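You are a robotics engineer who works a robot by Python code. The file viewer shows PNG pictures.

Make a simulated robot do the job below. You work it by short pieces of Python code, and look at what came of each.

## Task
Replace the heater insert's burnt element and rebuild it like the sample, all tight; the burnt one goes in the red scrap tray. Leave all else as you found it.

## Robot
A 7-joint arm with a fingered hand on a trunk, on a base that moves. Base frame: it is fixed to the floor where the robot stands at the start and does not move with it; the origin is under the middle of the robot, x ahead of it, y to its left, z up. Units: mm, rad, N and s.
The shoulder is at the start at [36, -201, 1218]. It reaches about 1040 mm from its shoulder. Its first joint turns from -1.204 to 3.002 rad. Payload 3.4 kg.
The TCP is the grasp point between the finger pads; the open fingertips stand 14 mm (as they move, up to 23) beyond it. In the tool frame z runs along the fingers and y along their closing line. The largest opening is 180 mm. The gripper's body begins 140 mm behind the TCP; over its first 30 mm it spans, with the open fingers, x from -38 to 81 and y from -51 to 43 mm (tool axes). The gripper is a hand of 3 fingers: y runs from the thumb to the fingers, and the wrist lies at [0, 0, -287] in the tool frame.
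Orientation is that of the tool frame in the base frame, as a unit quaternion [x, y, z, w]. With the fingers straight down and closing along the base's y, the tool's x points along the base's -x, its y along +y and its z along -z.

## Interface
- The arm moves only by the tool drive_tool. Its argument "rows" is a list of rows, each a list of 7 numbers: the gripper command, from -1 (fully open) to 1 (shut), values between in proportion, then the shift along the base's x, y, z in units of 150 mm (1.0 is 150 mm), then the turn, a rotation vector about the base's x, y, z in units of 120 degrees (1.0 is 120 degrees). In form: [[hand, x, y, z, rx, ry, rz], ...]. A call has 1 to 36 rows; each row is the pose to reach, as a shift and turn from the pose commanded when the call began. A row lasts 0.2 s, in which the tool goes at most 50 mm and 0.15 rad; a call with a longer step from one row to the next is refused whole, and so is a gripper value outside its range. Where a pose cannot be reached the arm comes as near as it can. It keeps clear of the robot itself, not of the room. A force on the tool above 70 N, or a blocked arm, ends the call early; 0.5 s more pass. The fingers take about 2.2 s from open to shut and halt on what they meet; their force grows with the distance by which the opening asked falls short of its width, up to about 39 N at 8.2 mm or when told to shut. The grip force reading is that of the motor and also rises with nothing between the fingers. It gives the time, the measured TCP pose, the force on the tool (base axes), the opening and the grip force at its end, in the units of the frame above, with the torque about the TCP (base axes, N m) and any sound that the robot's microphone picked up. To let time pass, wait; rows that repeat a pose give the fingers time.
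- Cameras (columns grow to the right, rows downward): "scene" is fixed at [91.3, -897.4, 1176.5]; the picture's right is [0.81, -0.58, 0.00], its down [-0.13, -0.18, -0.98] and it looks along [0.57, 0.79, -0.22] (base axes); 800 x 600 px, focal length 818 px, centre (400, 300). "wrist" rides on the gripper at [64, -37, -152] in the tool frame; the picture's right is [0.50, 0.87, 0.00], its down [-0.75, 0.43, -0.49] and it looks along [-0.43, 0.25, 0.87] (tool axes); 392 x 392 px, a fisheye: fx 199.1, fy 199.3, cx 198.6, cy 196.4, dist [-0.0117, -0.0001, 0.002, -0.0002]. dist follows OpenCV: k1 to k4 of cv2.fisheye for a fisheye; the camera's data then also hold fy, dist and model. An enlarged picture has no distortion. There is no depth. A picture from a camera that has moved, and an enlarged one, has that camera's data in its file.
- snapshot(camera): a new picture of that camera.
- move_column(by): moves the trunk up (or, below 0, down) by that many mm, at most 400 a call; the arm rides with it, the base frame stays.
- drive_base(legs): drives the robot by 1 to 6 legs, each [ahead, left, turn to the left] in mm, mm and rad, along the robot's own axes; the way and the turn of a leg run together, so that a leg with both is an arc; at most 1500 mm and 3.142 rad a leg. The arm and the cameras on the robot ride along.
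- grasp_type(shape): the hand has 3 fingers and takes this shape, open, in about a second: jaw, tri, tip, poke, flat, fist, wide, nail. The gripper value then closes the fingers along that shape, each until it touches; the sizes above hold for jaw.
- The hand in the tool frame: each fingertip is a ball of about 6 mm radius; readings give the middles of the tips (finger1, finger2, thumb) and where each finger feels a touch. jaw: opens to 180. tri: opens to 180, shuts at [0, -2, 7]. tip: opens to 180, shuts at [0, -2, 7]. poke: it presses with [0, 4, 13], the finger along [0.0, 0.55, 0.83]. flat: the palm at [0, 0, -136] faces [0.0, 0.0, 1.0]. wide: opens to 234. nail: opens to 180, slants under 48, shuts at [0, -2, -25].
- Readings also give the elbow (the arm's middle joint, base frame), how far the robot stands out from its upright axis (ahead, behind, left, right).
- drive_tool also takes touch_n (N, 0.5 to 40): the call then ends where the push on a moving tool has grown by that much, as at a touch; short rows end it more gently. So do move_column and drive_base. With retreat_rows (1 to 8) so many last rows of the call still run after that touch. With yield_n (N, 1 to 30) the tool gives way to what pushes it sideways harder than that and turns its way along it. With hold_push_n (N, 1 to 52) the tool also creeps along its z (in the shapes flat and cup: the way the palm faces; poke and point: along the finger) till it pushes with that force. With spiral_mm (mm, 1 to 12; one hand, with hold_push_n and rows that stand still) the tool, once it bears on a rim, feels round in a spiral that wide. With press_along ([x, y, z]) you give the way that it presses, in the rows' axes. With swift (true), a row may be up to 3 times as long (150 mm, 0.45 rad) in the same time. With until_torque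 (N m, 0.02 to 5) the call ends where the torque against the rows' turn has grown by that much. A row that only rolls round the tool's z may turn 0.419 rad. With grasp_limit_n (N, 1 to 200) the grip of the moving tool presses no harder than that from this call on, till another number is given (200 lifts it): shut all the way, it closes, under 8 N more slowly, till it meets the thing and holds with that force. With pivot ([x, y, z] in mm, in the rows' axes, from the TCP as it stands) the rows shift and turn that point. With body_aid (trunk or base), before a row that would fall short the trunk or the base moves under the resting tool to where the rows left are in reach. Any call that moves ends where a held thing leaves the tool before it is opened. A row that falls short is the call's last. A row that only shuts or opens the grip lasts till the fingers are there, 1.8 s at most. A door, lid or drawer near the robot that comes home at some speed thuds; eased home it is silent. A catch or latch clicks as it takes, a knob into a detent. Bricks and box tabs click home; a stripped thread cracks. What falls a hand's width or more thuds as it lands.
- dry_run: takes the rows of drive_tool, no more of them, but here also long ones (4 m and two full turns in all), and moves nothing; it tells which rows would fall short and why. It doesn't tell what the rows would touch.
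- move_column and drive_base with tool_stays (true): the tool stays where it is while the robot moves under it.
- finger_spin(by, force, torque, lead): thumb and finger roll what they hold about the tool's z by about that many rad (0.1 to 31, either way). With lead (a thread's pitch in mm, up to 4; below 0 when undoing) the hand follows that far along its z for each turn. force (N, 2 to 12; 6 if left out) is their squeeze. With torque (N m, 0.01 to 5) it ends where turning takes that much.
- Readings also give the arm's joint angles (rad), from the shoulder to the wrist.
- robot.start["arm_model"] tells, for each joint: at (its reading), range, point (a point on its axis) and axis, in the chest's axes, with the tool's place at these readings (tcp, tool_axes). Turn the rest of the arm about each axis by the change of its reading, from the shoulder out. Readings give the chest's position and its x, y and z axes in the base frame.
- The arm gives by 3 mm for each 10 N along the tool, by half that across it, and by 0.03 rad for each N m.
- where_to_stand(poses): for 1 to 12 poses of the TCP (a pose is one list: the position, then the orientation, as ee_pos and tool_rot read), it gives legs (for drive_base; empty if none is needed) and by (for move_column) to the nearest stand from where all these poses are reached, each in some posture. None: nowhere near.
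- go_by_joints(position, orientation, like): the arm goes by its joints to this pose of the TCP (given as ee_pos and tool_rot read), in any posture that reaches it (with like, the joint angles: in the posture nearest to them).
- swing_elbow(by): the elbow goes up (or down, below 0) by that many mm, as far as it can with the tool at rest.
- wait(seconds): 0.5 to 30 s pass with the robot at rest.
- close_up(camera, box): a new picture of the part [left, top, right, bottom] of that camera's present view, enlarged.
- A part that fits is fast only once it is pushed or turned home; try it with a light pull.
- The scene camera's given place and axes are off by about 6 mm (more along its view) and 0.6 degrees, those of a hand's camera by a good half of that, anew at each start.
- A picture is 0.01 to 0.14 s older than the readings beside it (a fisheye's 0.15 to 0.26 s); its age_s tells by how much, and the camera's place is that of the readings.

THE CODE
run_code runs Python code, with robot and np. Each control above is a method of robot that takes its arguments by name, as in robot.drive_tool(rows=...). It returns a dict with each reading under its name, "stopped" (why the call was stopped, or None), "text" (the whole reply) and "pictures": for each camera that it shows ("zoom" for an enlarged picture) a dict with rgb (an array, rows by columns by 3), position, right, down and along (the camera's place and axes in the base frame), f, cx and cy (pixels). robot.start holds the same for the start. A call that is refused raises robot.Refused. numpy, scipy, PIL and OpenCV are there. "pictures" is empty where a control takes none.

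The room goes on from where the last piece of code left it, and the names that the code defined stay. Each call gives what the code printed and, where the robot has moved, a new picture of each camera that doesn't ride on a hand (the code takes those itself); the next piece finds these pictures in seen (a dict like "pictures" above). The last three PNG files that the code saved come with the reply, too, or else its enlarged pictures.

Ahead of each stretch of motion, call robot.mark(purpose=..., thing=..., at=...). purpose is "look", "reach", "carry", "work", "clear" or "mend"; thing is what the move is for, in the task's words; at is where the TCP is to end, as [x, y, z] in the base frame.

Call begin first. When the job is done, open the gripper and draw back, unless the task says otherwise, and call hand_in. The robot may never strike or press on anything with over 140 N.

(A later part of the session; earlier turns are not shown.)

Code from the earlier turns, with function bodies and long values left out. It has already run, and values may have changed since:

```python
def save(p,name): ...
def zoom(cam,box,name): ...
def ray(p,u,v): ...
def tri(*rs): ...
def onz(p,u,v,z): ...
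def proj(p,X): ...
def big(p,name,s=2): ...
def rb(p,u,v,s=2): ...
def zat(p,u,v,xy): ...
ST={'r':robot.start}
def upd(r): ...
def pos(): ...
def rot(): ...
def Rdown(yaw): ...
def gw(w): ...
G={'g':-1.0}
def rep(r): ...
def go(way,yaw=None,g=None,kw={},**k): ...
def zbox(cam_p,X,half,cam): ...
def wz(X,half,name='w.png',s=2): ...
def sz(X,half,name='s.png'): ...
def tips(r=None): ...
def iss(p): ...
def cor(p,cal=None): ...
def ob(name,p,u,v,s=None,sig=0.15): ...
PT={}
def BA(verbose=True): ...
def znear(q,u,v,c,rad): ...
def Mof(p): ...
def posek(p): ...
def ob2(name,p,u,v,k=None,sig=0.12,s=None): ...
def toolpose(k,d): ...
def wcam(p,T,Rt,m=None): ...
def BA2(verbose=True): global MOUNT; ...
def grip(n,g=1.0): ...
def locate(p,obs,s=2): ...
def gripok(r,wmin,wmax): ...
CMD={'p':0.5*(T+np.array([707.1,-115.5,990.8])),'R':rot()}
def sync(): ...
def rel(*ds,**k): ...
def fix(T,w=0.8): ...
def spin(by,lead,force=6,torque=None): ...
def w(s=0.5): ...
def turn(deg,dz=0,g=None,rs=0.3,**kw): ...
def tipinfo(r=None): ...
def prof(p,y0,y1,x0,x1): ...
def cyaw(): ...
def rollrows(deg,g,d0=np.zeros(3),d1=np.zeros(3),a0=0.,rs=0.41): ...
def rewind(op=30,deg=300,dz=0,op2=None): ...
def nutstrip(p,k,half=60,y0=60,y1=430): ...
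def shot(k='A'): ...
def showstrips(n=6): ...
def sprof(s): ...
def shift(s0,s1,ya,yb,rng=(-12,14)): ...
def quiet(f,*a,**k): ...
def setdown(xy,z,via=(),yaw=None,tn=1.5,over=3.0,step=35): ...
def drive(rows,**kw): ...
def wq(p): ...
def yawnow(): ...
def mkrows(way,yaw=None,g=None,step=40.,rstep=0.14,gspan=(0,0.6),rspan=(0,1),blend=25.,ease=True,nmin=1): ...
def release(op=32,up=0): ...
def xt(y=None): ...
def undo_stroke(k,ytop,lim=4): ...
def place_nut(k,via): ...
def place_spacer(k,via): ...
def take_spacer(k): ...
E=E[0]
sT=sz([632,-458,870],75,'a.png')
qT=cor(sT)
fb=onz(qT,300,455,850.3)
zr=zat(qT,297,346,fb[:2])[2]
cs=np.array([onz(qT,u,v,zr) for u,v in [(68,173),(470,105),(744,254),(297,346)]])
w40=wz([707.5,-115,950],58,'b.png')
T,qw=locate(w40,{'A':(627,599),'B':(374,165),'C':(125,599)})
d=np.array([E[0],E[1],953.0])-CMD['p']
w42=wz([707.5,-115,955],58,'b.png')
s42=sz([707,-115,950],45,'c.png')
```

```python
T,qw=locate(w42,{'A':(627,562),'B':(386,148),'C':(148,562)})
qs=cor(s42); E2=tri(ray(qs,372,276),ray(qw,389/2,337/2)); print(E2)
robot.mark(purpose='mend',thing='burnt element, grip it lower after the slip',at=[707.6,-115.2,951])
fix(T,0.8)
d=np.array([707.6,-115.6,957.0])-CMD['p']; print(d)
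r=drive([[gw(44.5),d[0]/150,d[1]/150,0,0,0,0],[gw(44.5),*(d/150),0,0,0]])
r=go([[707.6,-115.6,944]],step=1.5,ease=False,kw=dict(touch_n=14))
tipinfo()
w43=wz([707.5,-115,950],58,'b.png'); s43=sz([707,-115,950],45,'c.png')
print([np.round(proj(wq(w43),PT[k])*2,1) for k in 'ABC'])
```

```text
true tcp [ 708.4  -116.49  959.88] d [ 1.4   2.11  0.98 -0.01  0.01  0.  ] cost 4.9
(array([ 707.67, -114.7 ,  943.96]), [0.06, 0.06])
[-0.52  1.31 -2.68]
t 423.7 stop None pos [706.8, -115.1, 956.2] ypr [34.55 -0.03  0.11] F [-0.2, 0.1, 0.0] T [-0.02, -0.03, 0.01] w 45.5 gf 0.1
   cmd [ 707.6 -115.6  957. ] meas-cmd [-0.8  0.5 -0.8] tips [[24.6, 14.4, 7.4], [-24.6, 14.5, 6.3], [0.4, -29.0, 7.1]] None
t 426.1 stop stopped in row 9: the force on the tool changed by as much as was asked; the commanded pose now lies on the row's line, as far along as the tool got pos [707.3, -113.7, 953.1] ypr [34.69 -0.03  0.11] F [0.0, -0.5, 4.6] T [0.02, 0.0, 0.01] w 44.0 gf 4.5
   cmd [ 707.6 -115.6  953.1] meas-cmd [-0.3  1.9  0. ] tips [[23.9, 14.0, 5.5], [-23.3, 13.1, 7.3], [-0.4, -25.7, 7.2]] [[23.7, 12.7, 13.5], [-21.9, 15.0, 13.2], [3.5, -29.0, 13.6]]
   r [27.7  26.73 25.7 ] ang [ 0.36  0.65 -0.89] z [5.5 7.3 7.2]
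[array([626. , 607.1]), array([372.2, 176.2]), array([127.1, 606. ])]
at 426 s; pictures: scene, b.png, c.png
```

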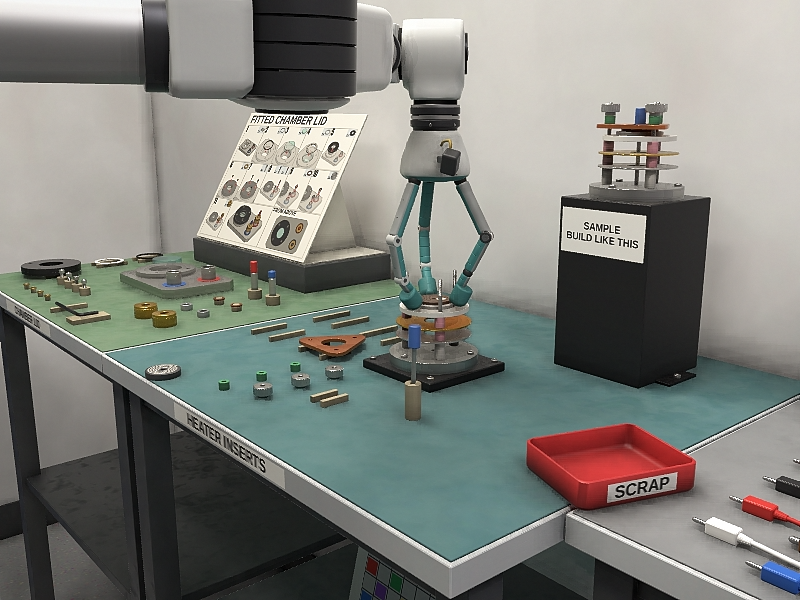

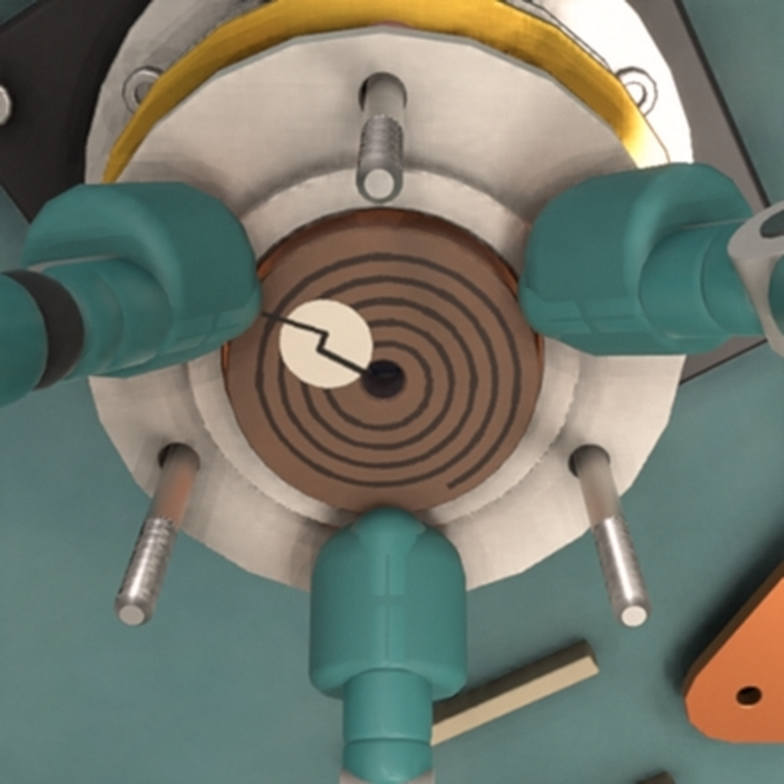

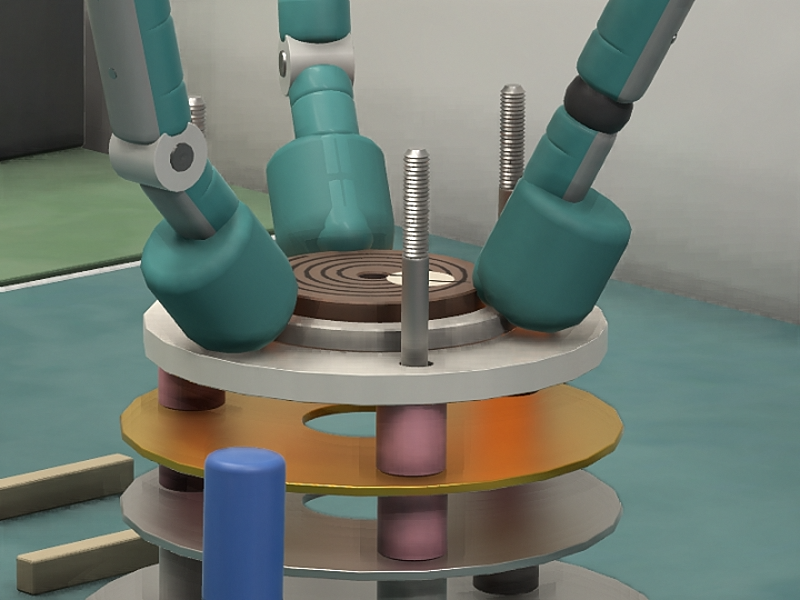

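```python
T,qw=locate(w43,{'A':(634,614),'B':(379,183),'C':(133,613)})
Rm=rot()
for f,t in zip(ST['r']['fingertips'],ST['r']['touch']):
    F=T+Rm.apply(f); Tt=T+Rm.apply(t)
    print('ball',F,'R',np.linalg.norm(F[:2]-[707.7,-115.0]).round(1),' touch',Tt,'R',np.linalg.norm(Tt[:2]-[707.7,-115.0]).round(1))
a=sz(T+Rm.apply([0,-26,9]),16,'a.png'); b=sz(T+Rm.apply([-23,13,9]),16,'b.png'); c=sz(T+Rm.apply([23,13,9]),16,'c.png')
```

```text
true tcp [ 707.84 -114.47  952.27] d [ 0.54 -0.77 -0.83 -0.   -0.   -0.03] cost 1.3
ball [ 680.21 -116.55  946.79] R 27.5  touch [ 681.11 -117.49  938.78] R 26.7
ball [719.53 -90.42 945.01] R 27.3  touch [717.3  -89.65 939.12] R 27.1
ball [ 722.79 -135.36  945.03] R 25.3  touch [ 721.46 -140.28  938.62] R 28.8
at 426 s; pictures: a.png, b.png, c.png
```

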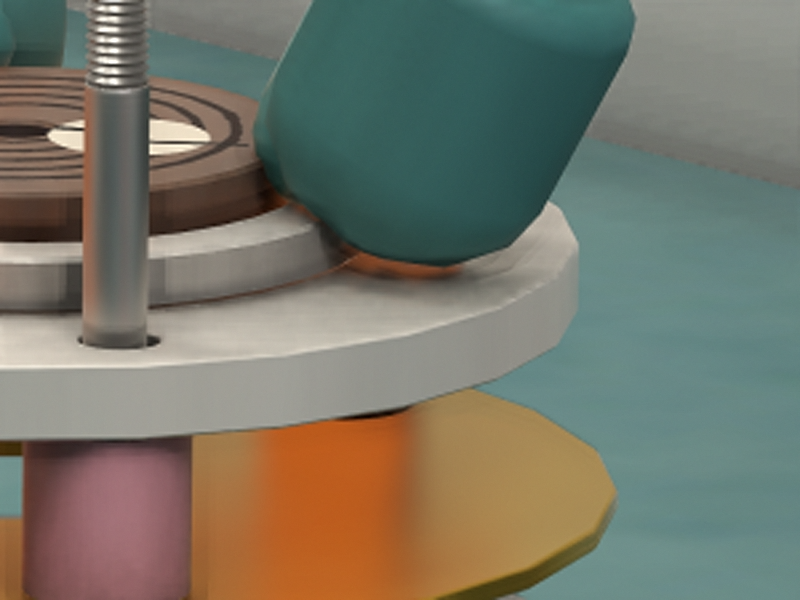

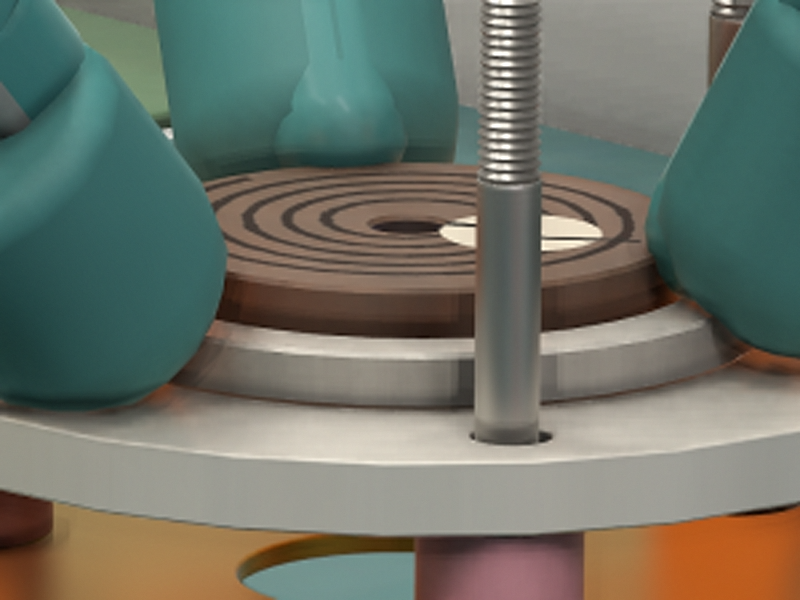

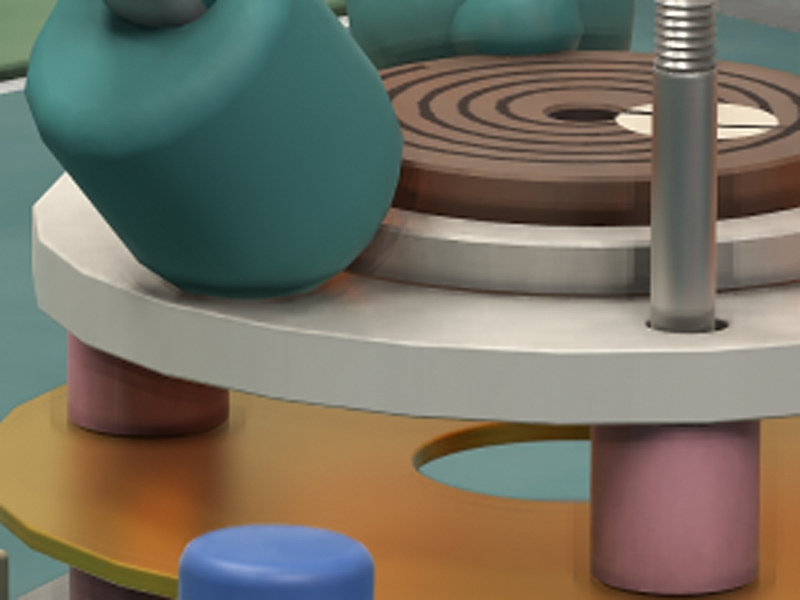

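```python
r=drive([[G['g'],0,0,-1.5/150,0,0,0],[G['g'],0,0,-3/150,0,0,0],[gw(37),0,0,-3/150,0,0,0]],grasp_limit_n=6)
tipinfo()
a=sz([707,-115,945],33,'a.png')
robot.mark(purpose='carry',thing='burnt element, to the red scrap tray',at=[648,-452.6,872])
r=drive([[G['g'],0,0,z/150,0,0,0] for z in (2,5,8,11,14)])
tipinfo()
w44=wz([707.5,-115,955],58,'b.png'); s44=sz([707,-115,950],45,'c.png')
```

```text
t 427.4 stop None pos [706.1, -114.5, 954.2] ypr [34.66 -0.29  0.15] F [0.5, 0.2, 8.1] T [0.03, 0.0, 0.01] w 36.5 gf 3.3
   cmd [ 707.6 -115.6  950.1] meas-cmd [-1.5  1.1  4.1] tips [[17.2, 10.5, 5.9], [-17.1, 10.0, 4.8], [-0.4, -20.0, 4.8]] [[18.7, 10.1, 12.0], [-19.7, 7.8, 12.1], [-4.0, -22.1, 12.5]]
   r [20.15 19.81 20.  ] ang [ 1.4  -0.32 -1.15] z [5.9 4.8 4.8]
t 429.4 stop stopped in row 5: the held thing left the tool; the commanded pose is now the measured one pos [705.8, -115.8, 961.1] ypr [34.66 -0.14  0.08] F [0.2, -0.2, -0.3] T [0.01, 0.02, 0.02] w 35.4 gf 0.2
   cmd [ 705.8 -115.8  961.1] meas-cmd [0. 0. 0.] tips [[21.4, 13.7, 6.3], [-22.3, 12.7, 7.7], [0.3, -24.7, 8.3]] None
   r [25.41 25.66 24.7 ] ang [2.63 0.34 0.7 ] z [6.3 7.7 8.3]
at 429 s; pictures: scene, a.png, b.png, c.png
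```

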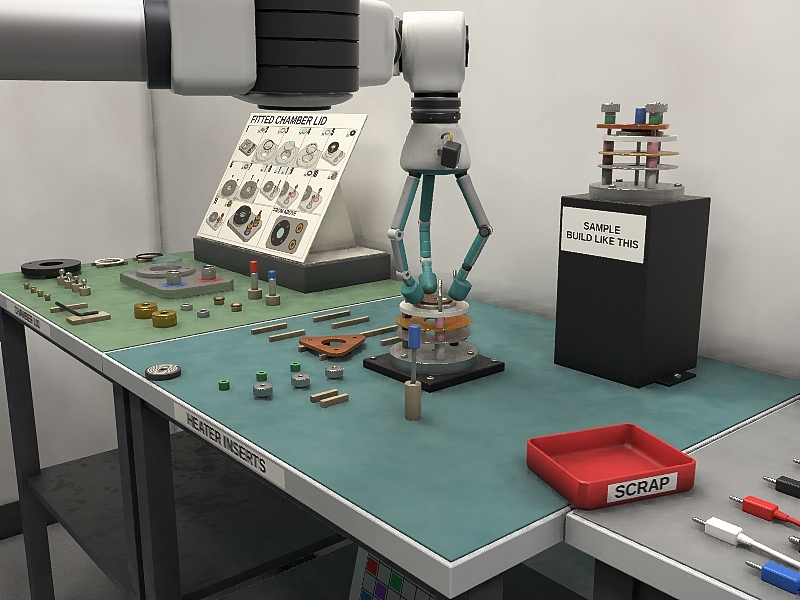

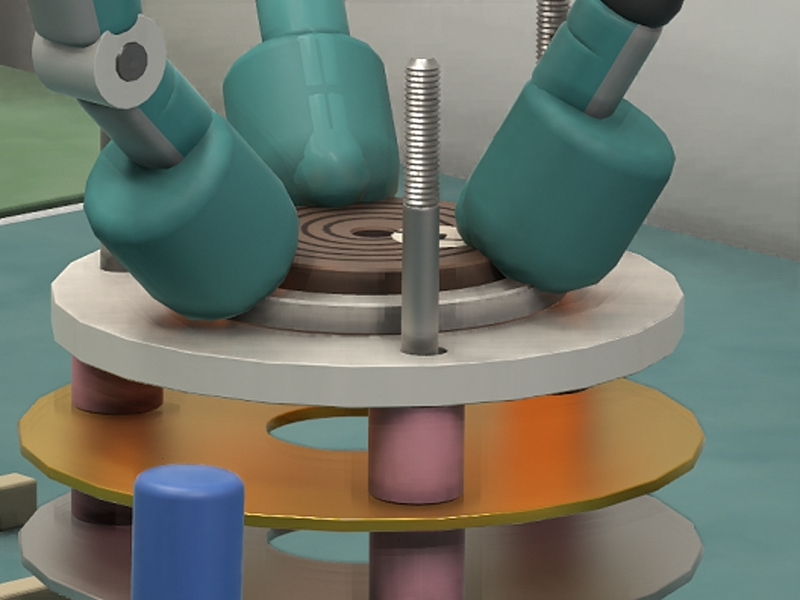

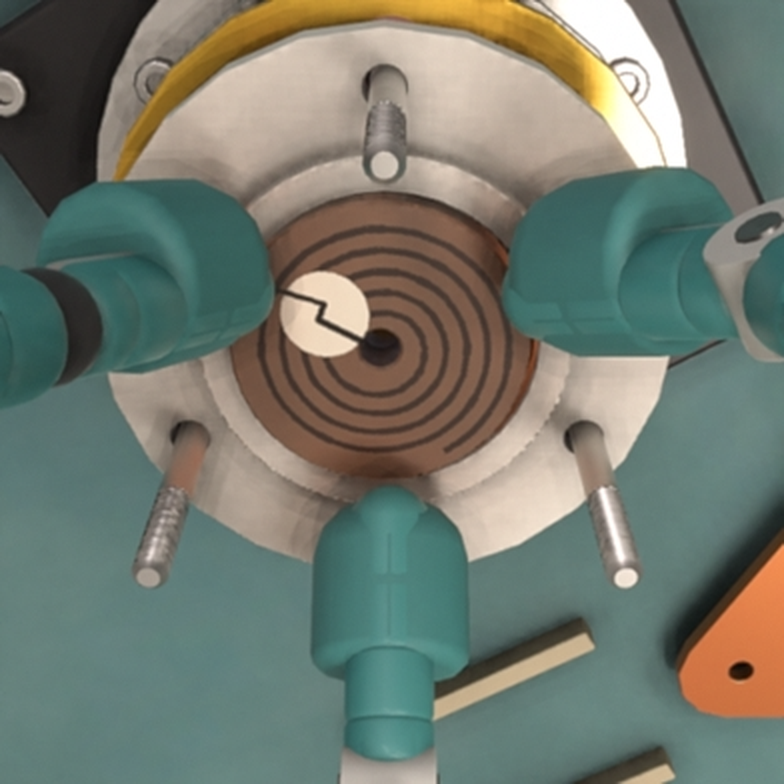

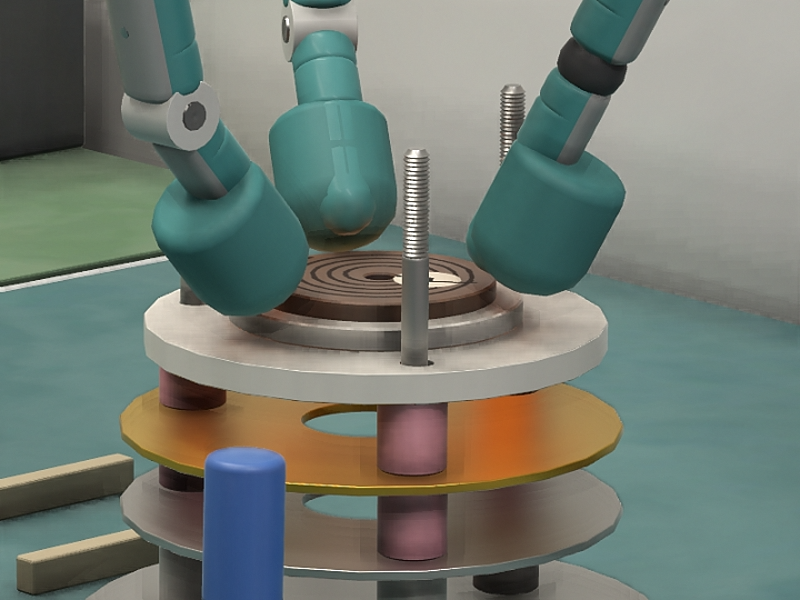

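```python
robot.mark(purpose='mend',thing='burnt element, take it with the nails after the slip',at=[707.8,-115.2,930])
r=go([[707.8,-115.2,975]],step=10)
r=upd(robot.grasp_type(shape='nail')); G['g']=-1.; rep(r); print(r['fingertips'])
r=drive([[gw(48),0,0,0,0,0,0]],grasp_limit_n=10)
tipinfo()
w45=wz([707.5,-115,975],70,'b.png'); s45=sz([707,-115,990],70,'c.png')
```

```text
t 430.4 stop None pos [708.9, -115.7, 973.1] ypr [34.55  0.08  0.14] F [-1.3, 0.4, -0.6] T [0.05, -0.02, 0.01] w 35.4 gf 0.0
   cmd [ 707.8 -115.2  975. ] meas-cmd [ 1.1 -0.5 -1.9] tips [[21.4, 13.7, 6.3], [-22.3, 12.7, 7.7], [0.3, -24.7, 8.3]] None
t 431.3 stop None pos [708.5, -115.5, 972.9] ypr [34.55  0.08  0.14] F [-0.7, -0.3, -0.8] T [0.02, 0.04, -0.04] w 179.6 gf 0.1
[[81.3, 47.0, 7.9], [-82.0, 48.5, 8.1], [0.0, -95.2, 8.2]]
t 434.0 stop None pos [708.6, -115.5, 972.8] ypr [34.55  0.08  0.14] F [-0.3, -0.1, 0.0] T [0.02, 0.04, 0.02] w 48.5 gf 0.1
   cmd [ 707.8 -115.2  975. ] meas-cmd [ 0.8 -0.3 -2.2] tips [[26.3, 14.9, -23.5], [-26.3, 15.6, -25.6], [0.5, -30.3, -24.3]] None
   r [30.23 30.58 30.3 ] ang [-0.47 -0.67  0.95] z [-23.5 -25.6 -24.3]
at 434 s; pictures: scene, b.png, c.png
```

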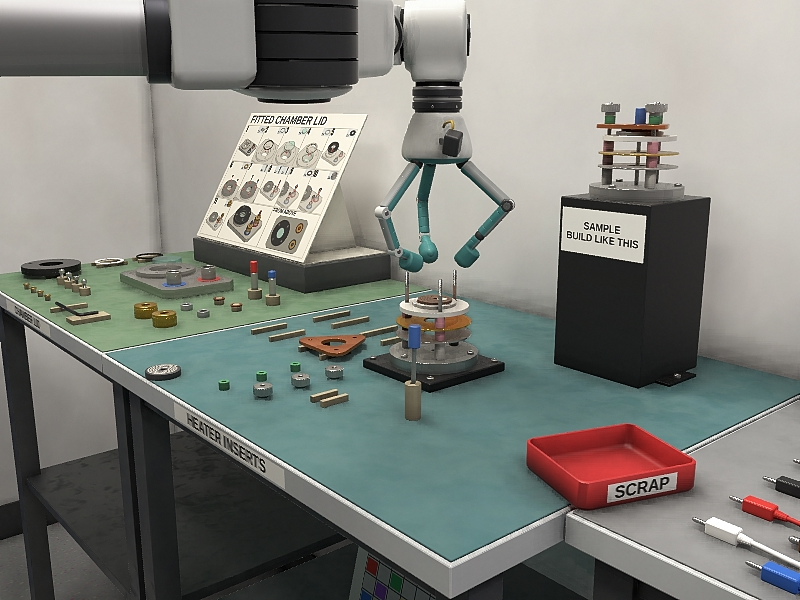

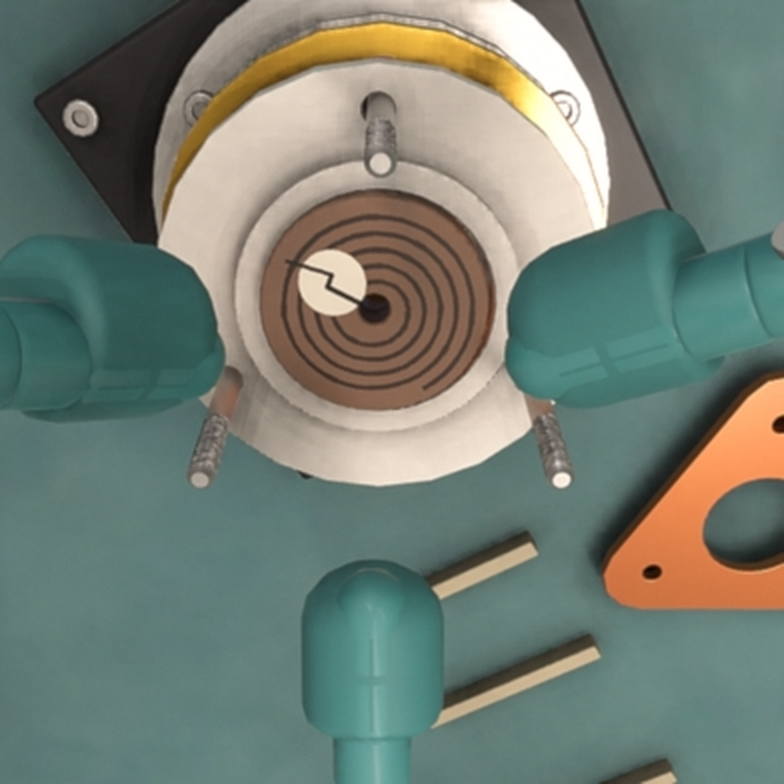

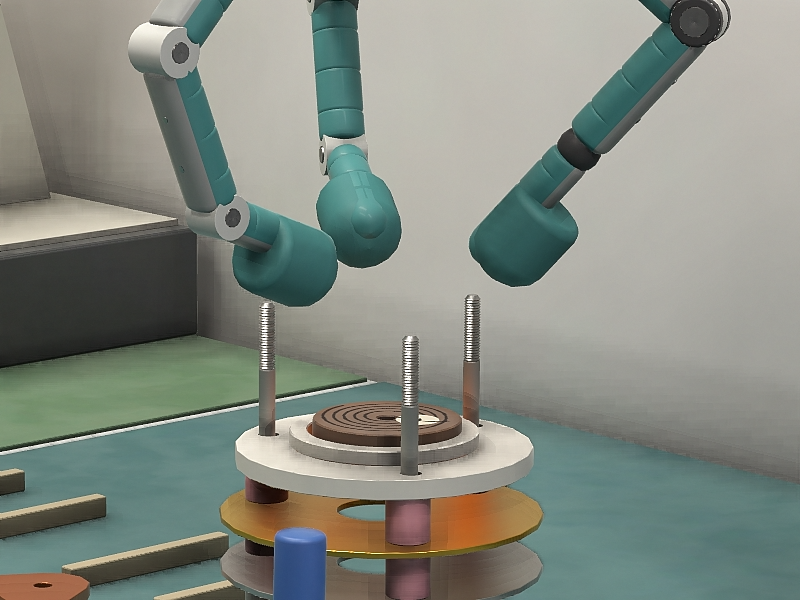

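```python
T,qw=locate(w45,{'A':(561,479),'B':(380,162),'C':(199,479)})
qs=cor(s45); E3=onz(qw,375/2,308/2,944.1); print(E3)
fix(T,0.8)
r=go([[E3[0],E3[1],950],[E3[0],E3[1],929]],g=gw(45),step=14)
w46=wz([707.5,-115,950],62,'a.png')
print([np.round(proj(wq(w46),PT[k])*2,1) for k in 'ABC']); tipinfo()
s46=sz([707,-115,950],45,'c.png')
```

```text
true tcp [ 709.41 -115.68  972.63] d [ 0.81 -0.18 -0.17 -0.   -0.    0.03] cost 0.6
[ 708.08 -116.11  944.1 ]
t 435.7 stop None pos [706.6, -116.0, 928.9] ypr [34.55 -0.03  0.11] F [0.3, 0.0, -0.2] T [0.0, -0.02, 0.0] w 44.8 gf 0.2
   cmd [ 708.08 -116.11  929.  ] meas-cmd [-1.48  0.11 -0.1 ] tips [[25.6, 15.1, -25.3], [-24.7, 15.8, -23.5], [-0.6, -29.5, -23.9]] None
[array([639. , 609.8]), array([363.9, 165.1]), array([101.7, 609.7])]
   r [29.72 29.32 29.51] ang [ 0.53 -2.61 -1.17] z [-25.3 -23.5 -23.9]
at 436 s; pictures: scene, a.png, c.png
```

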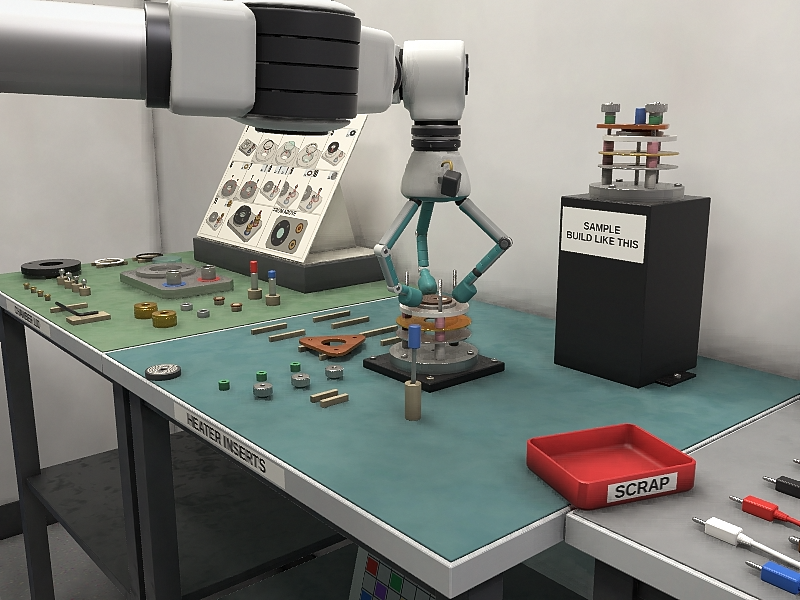

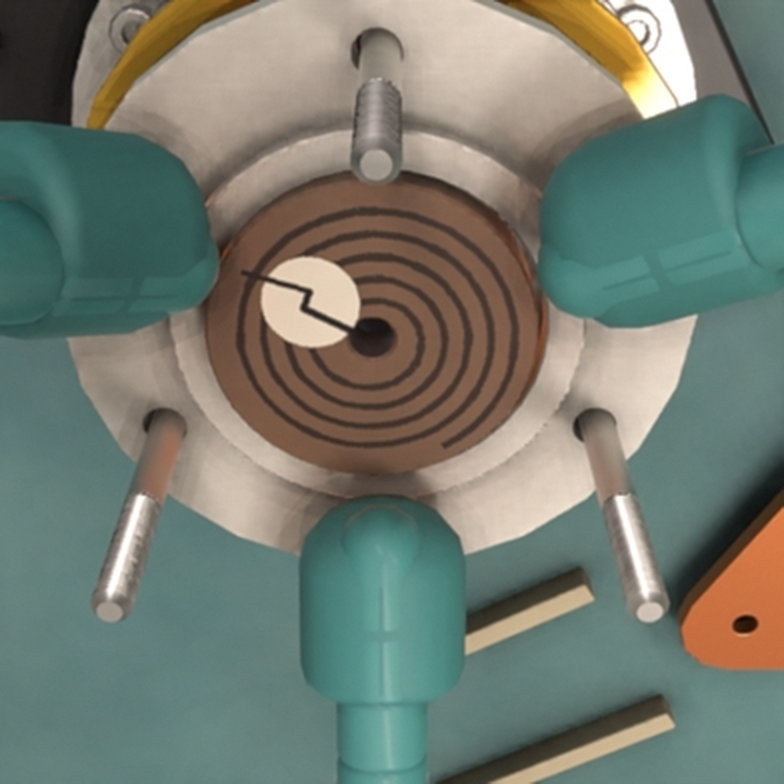

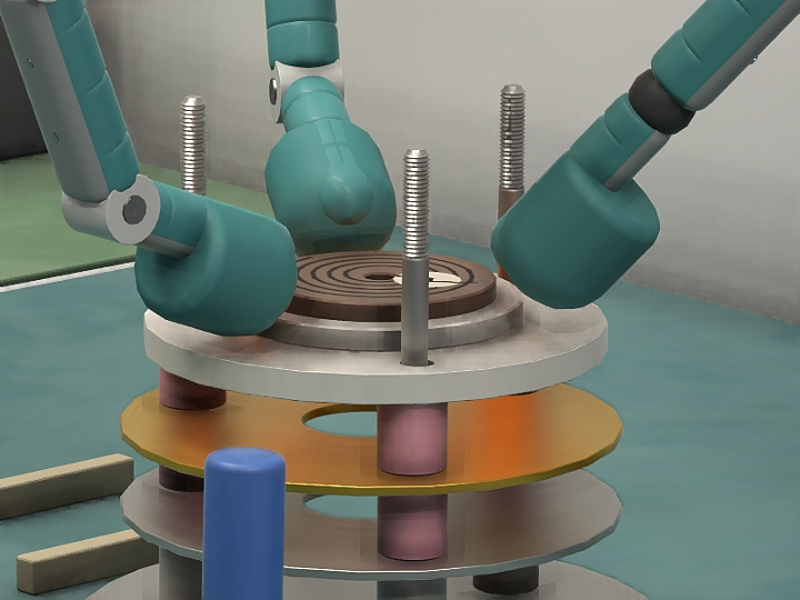

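```python
T,qw=locate(w46,{'A':(650,610),'B':(376,164),'C':(110,610)})
fix(T,0.7)
r=go([[E3[0],E3[1],926],[E3[0],E3[1],917]],step=1.5,blend=1,ease=False,kw=dict(touch_n=3))
tipinfo()
w47=wz([707.5,-115,950],62,'a.png'); s47=sz([707,-115,945],33,'c.png')
print([np.round(proj(wq(w47),PT[k])*2,1) for k in 'ABC'])
```

```text
true tcp [ 707.72 -116.23  928.53] d [ 1.12 -0.23 -0.37  0.    0.01  0.  ] cost 1.1
t 437.9 stop stopped in row 8: the force on the tool changed by as much as was asked; the commanded pose now lies on the row's line, as far along as the tool got pos [707.7, -116.3, 921.4] ypr [34.55 -0.07  0.22] F [0.1, -0.6, 1.4] T [0.02, 0.01, 0.0] w 44.7 gf 0.1
   cmd [ 707.99 -116.14  921.41] meas-cmd [-0.29 -0.16 -0.01] tips [[25.6, 15.1, -25.3], [-24.4, 15.1, -25.1], [-0.6, -29.5, -23.9]] [None, [-22.8, 13.1, -19.5], None]
   r [29.72 28.69 29.51] ang [ 0.53 -1.75 -1.17] z [-25.3 -25.1 -23.9]
[array([648.1, 633.1]), array([362.6, 173.9]), array([ 85.6, 633.5])]
at 438 s; pictures: scene, a.png, c.png
```

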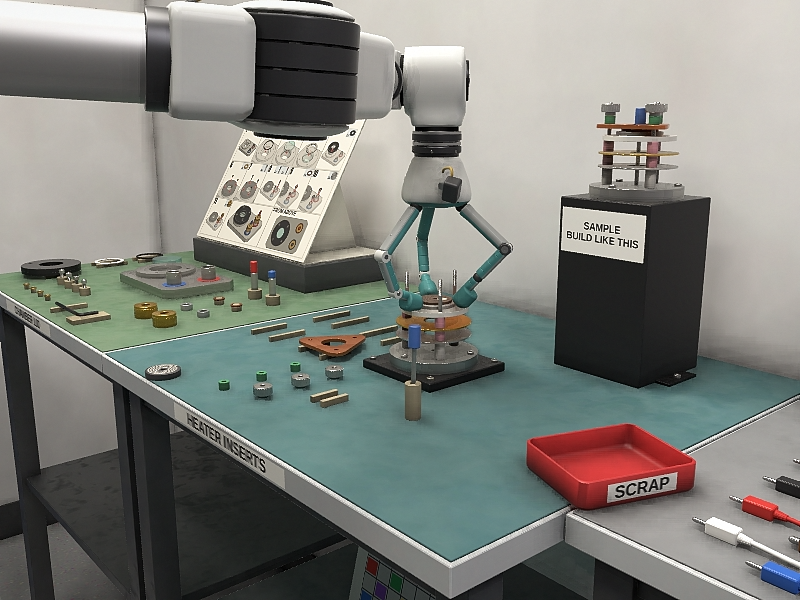

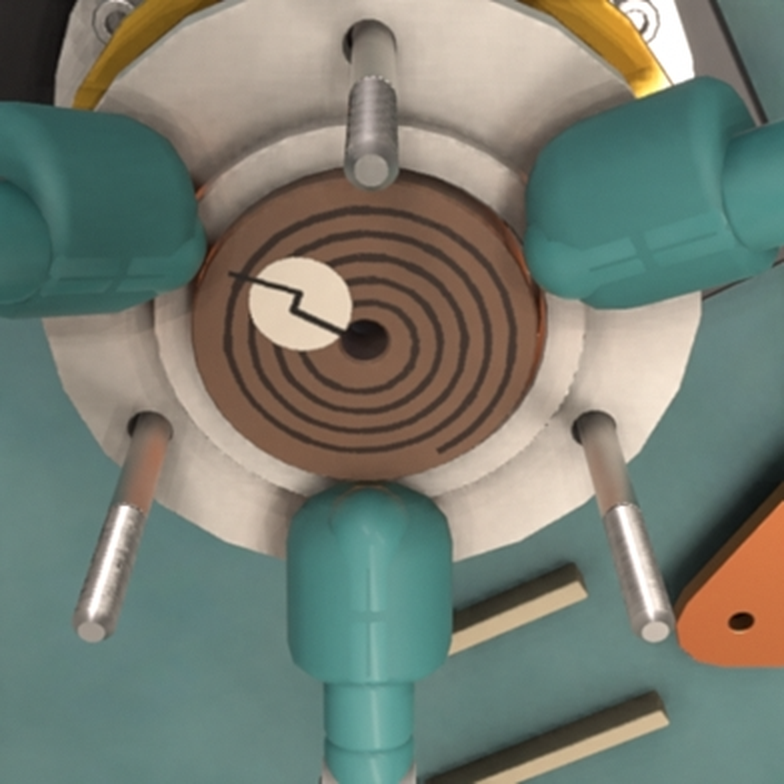

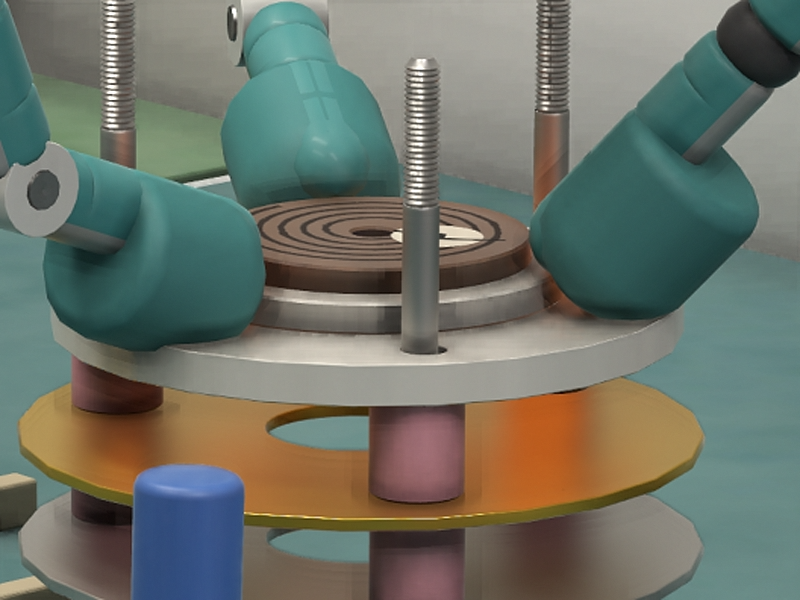

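```python
r=drive([[gw(33),0,0,0,0,0,0]],grasp_limit_n=5,hold_push_n=3)
print(r['text'][:300])
tipinfo()
w48=wz([707.5,-115,950],62,'a.png'); s48=sz([707,-115,945],33,'c.png')
```

```text
t 438.7 stop None pos [707.8, -116.4, 921.3] ypr [34.8  -0.03  0.11] F [1.5, -0.9, 3.3] T [0.0, 0.01, 0.1] w 39.0 gf 5.2
   cmd [ 707.8 -116.4  921.3] meas-cmd [0. 0. 0.] tips [[21.9, 13.3, -25.4], [-22.2, 12.9, -25.2], [0.0, -25.5, -25.1]] [[19.0, 11.8, -19.8], [-20.8, 7.8, -19.5], [2.8, -25.3, -17.6]]
t: 438.7
ee_pos: [707.8, -116.4, 921.3]
tool_rot: [-0.299, 0.954, 0.001, 0.0]
force: [1.5, -0.9, 3.3]
wrist_torque: [0.0, 0.01, 0.1]
width: 39.0
gripper_force: 5.2
shape: nail
fingertips: [[21.9, 13.3, -25.4], [-22.2, 12.9, -25.2], [0.0, -25.5, -25.1]]
touch: [[19.0, 11.8, -19.8], [-20.8, 7.8, -19.5
   r [25.62 25.68 25.5 ] ang [ 1.27 -0.16  0.  ] z [-25.4 -25.2 -25.1]
at 439 s; pictures: scene, a.png, c.png
```

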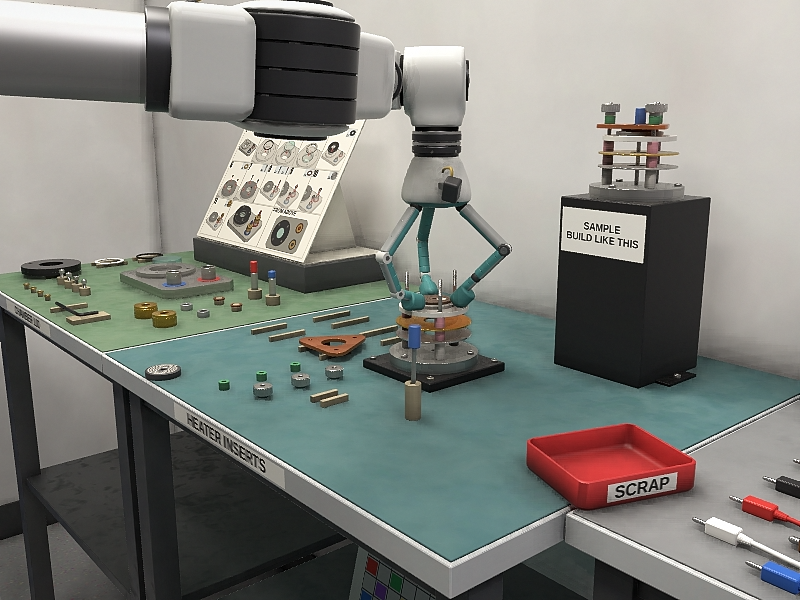

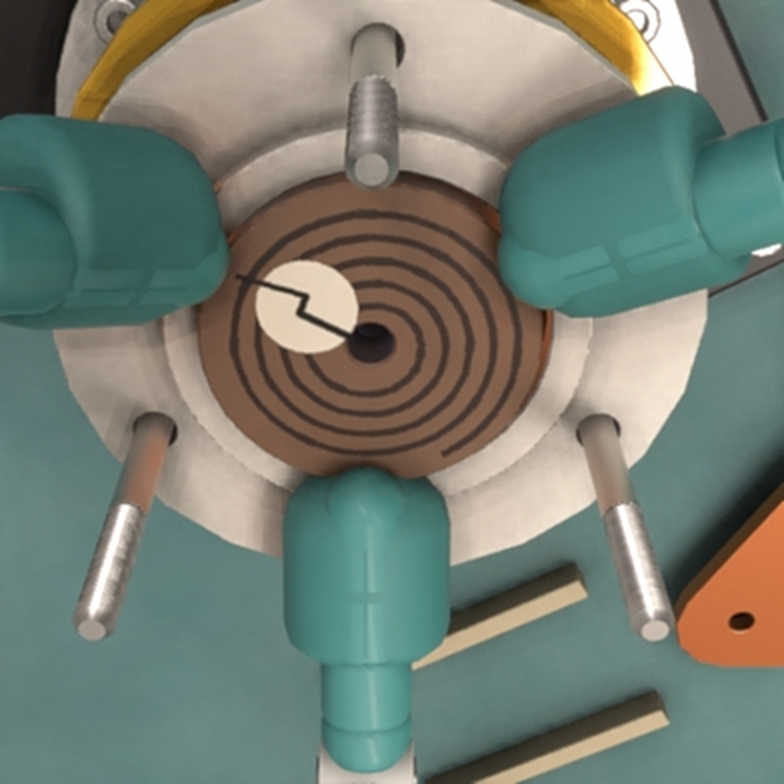

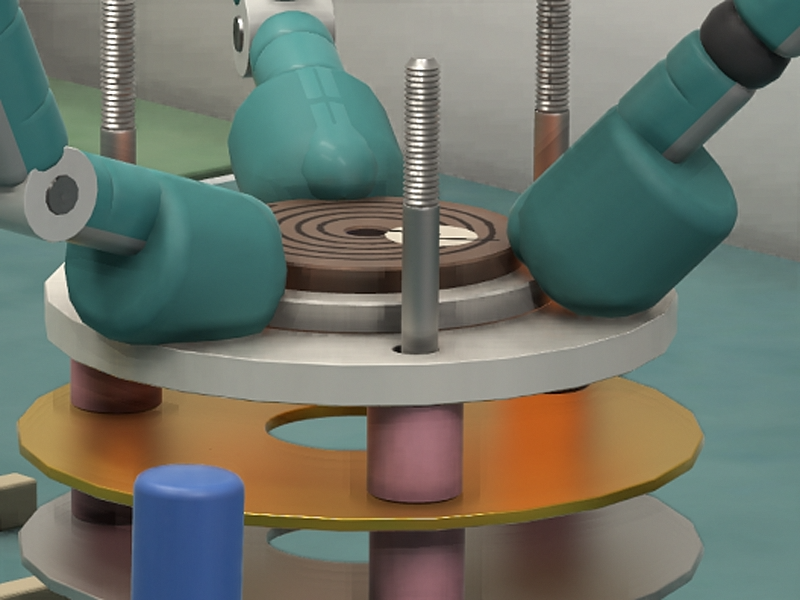

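```python
robot.mark(purpose='carry',thing='burnt element, to the red scrap tray',at=[648,-452.6,840])
r=drive([[G['g'],0,0,z/150,0,0,0] for z in (4,9,13)])
tipinfo()
w49=wz([707.5,-115,960],62,'a.png'); s49=sz([707,-115,950],33,'c.png')
```

```text
t 439.8 stop stopped in row 3: the held thing left the tool; the commanded pose is now the measured one pos [704.4, -115.3, 925.2] ypr [34.8  -0.03  0.11] F [-0.6, 2.8, 0.0] T [-0.03, -0.01, 0.0] w 34.8 gf 5.1
   cmd [ 704.4 -115.3  925.2] meas-cmd [0. 0. 0.] tips [[21.0, 10.2, -25.4], [-20.8, 12.1, -24.6], [-0.4, -21.1, -27.5]] [[18.2, 8.2, -19.9], [-19.1, 8.0, -19.5], None]
   r [23.35 24.06 21.1 ] ang [-4.09 -0.19 -1.09] z [-25.4 -24.6 -27.5]
at 440 s; pictures: scene, a.png, c.png
```

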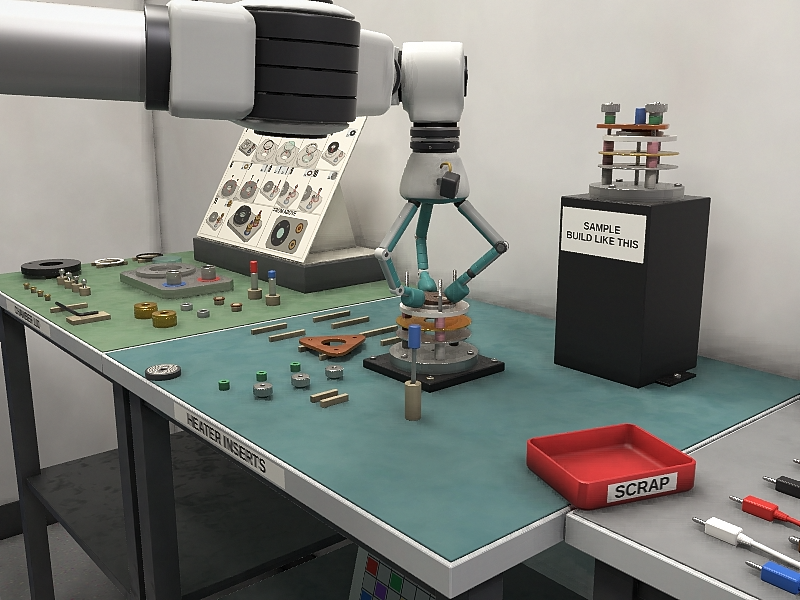

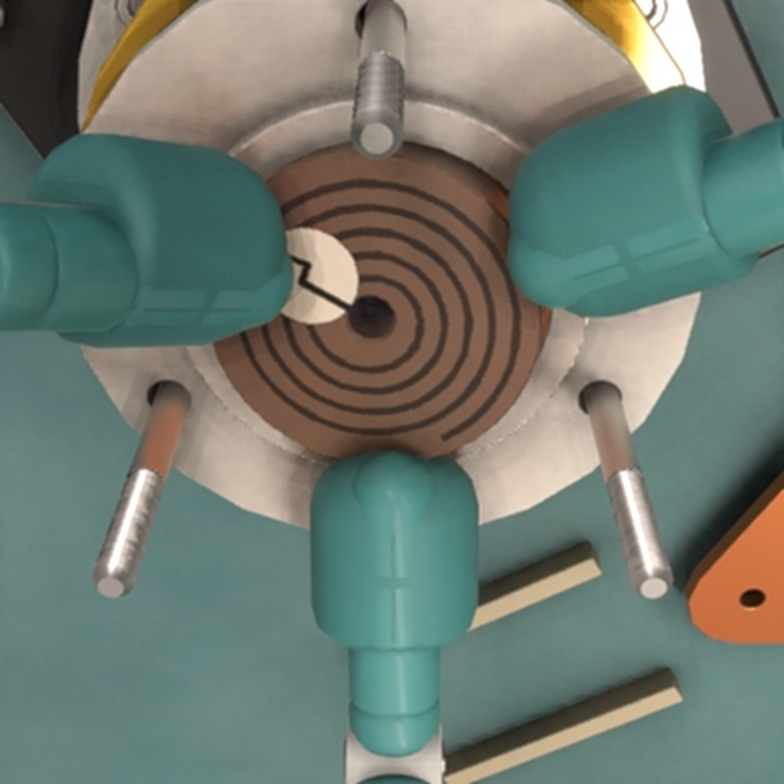

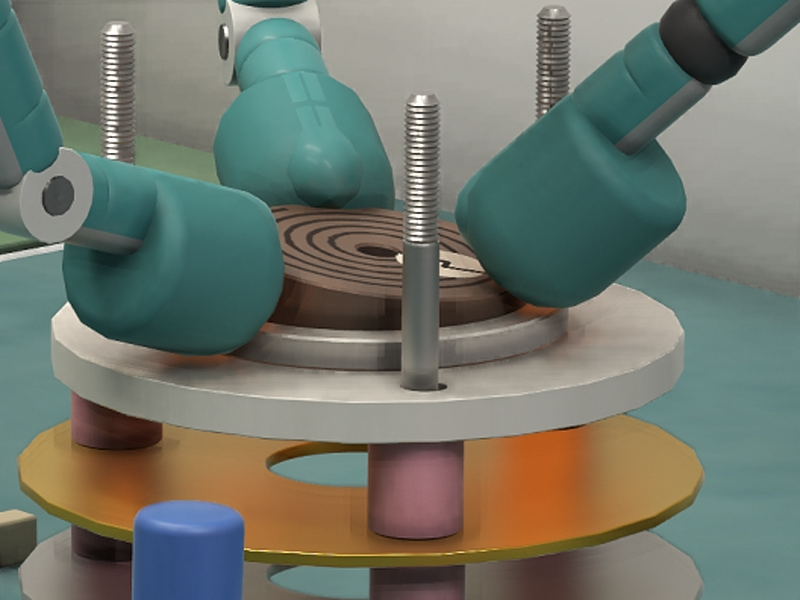

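```python
robot.mark(purpose='mend',thing='burnt element, pinch it across with the two finger nails',at=[715.2,-126.2,921.5])
r=drive([[G['g'],1.5/150,-0.5/150,-2.5/150,0,0,0],[gw(54),1.5/150,-0.5/150,-2.5/150,0,0,0]])
tipinfo()
td=np.array([np.cos(np.radians(304.5)),np.sin(np.radians(304.5)),0])
tg=np.array([707.8,-115.5,0])+13*td
r=go([[708,-118,929],[tg[0],tg[1],930]],34.5,step=6,blend=3)
tipinfo()
w50=wz([707.5,-115,950],62,'a.png'); s50=sz([707,-115,950],45,'c.png')
print([np.round(proj(wq(w50),PT[k])*2,1) for k in 'ABC'])
```

```text
t 440.8 stop None pos [708.8, -116.8, 925.7] ypr [34.55 -0.14  0.08] F [-0.8, 0.3, 4.4] T [0.0, 0.02, 0.02] w 53.9 gf 0.1
   cmd [ 705.9 -115.8  922.7] meas-cmd [ 2.9 -1.   3. ] tips [[30.0, 17.3, -16.8], [-28.7, 17.4, -17.2], [0.0, -32.9, -17.1]] [[28.1, 16.5, -9.4], [-27.9, 15.9, -9.8], [-0.3, -34.4, -9.9]]
   r [34.63 33.56 32.9 ] ang [-0.03 -1.23  0.  ] z [-16.8 -17.2 -17.1]
t 442.3 stop None pos [717.5, -127.3, 931.4] ypr [34.55 -0.03  0.11] F [-3.5, 0.3, 0.7] T [-0.01, -0.01, 0.0] w 54.2 gf 0.0
   cmd [ 715.16 -126.21  930.  ] meas-cmd [ 2.34 -1.09  1.4 ] tips [[32.1, 18.2, -15.9], [-28.9, 16.4, -17.5], [-0.1, -33.0, -15.5]] [[27.8, 20.1, -9.0], None, None]
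   r [36.9  33.23 33.  ] ang [-0.45  0.43 -0.17] z [-15.9 -17.5 -15.5]
[array([625.1, 598.2]), array([393.3, 186.2]), array([117.1, 598.2])]
at 442 s; pictures: scene, a.png, c.png
```

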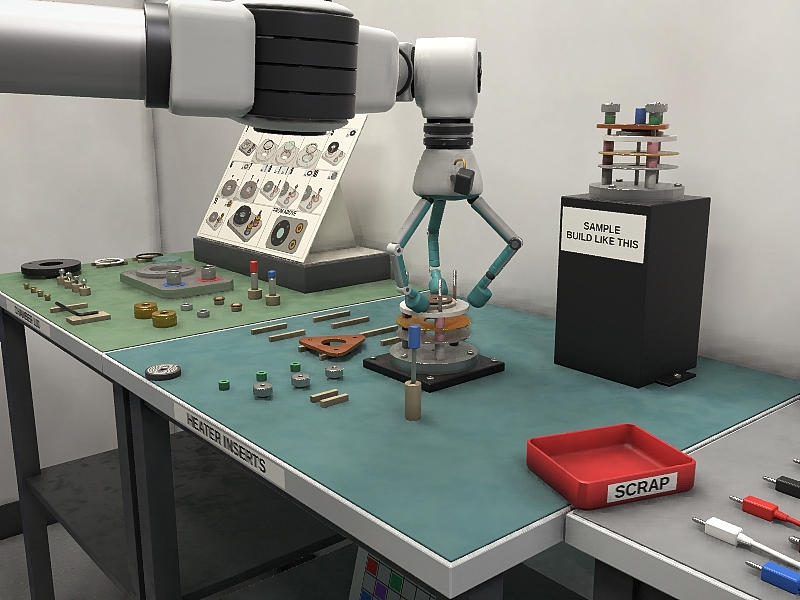

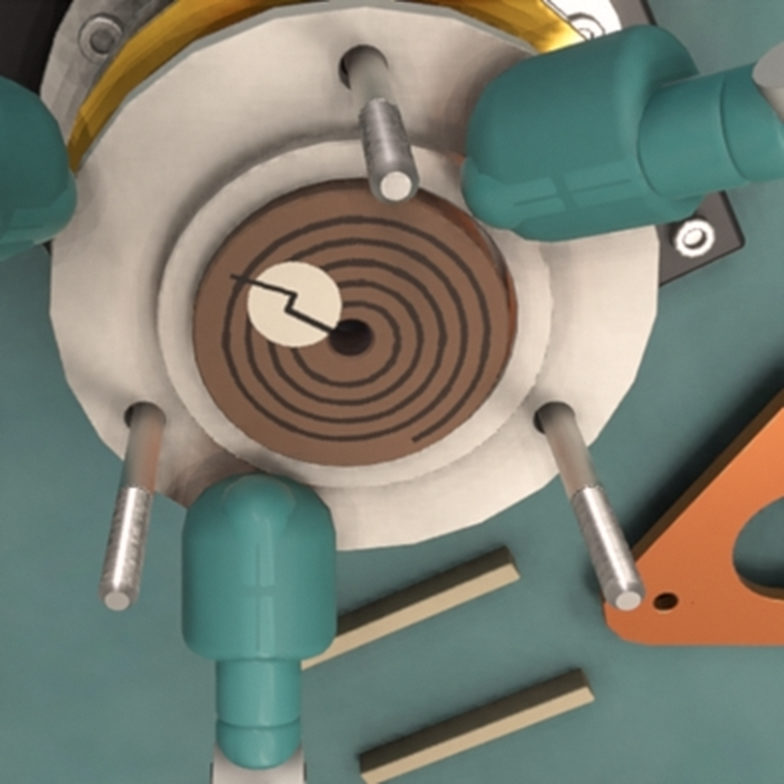

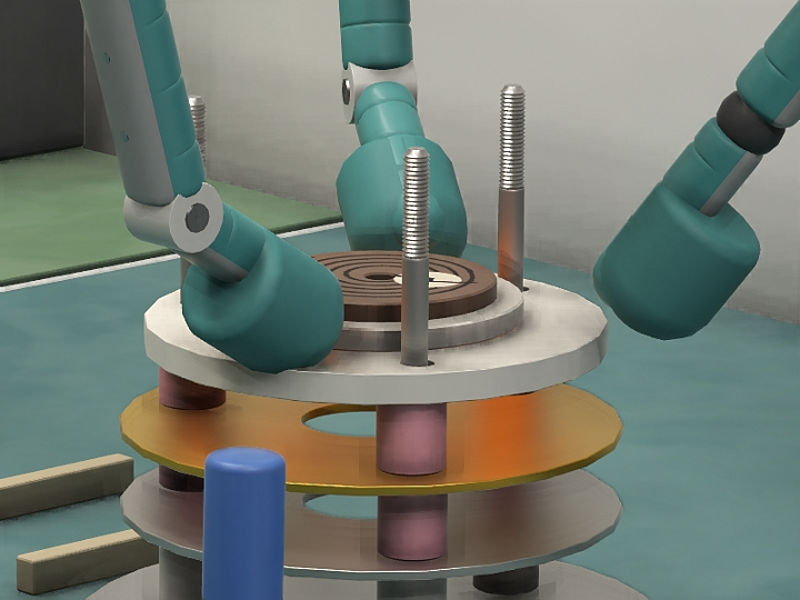

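```python
r=drive([[gw(50),-0.5/150,0.5/150,1.0/150,0,0,0]])
tipinfo()
w51=wz([707.5,-115,950],62,'a.png'); s51=sz([707,-115,950],45,'c.png')
print([np.round(proj(wq(w51),PT[k])*2,1) for k in 'ABC'])
```

```text
t 443.0 stop None pos [717.3, -127.9, 930.4] ypr [34.55 -0.03  0.11] F [-4.2, 0.7, -0.1] T [0.0, -0.05, 0.02] w 54.0 gf 4.2
   cmd [ 714.66 -125.71  931.  ] meas-cmd [ 2.64 -2.19 -0.6 ] tips [[30.9, 17.4, -14.6], [-23.2, 13.4, -18.1], [-0.3, -28.1, -18.0]] [[26.7, 20.7, -9.4], [-20.3, 14.8, -11.8], None]
   r [35.46 26.79 28.1 ] ang [-0.62 -0.01 -0.61] z [-14.6 -18.1 -18. ]
[array([627., 601.]), array([394.7, 189.5]), array([117.4, 600.9])]
at 443 s; pictures: scene, a.png, c.png
```

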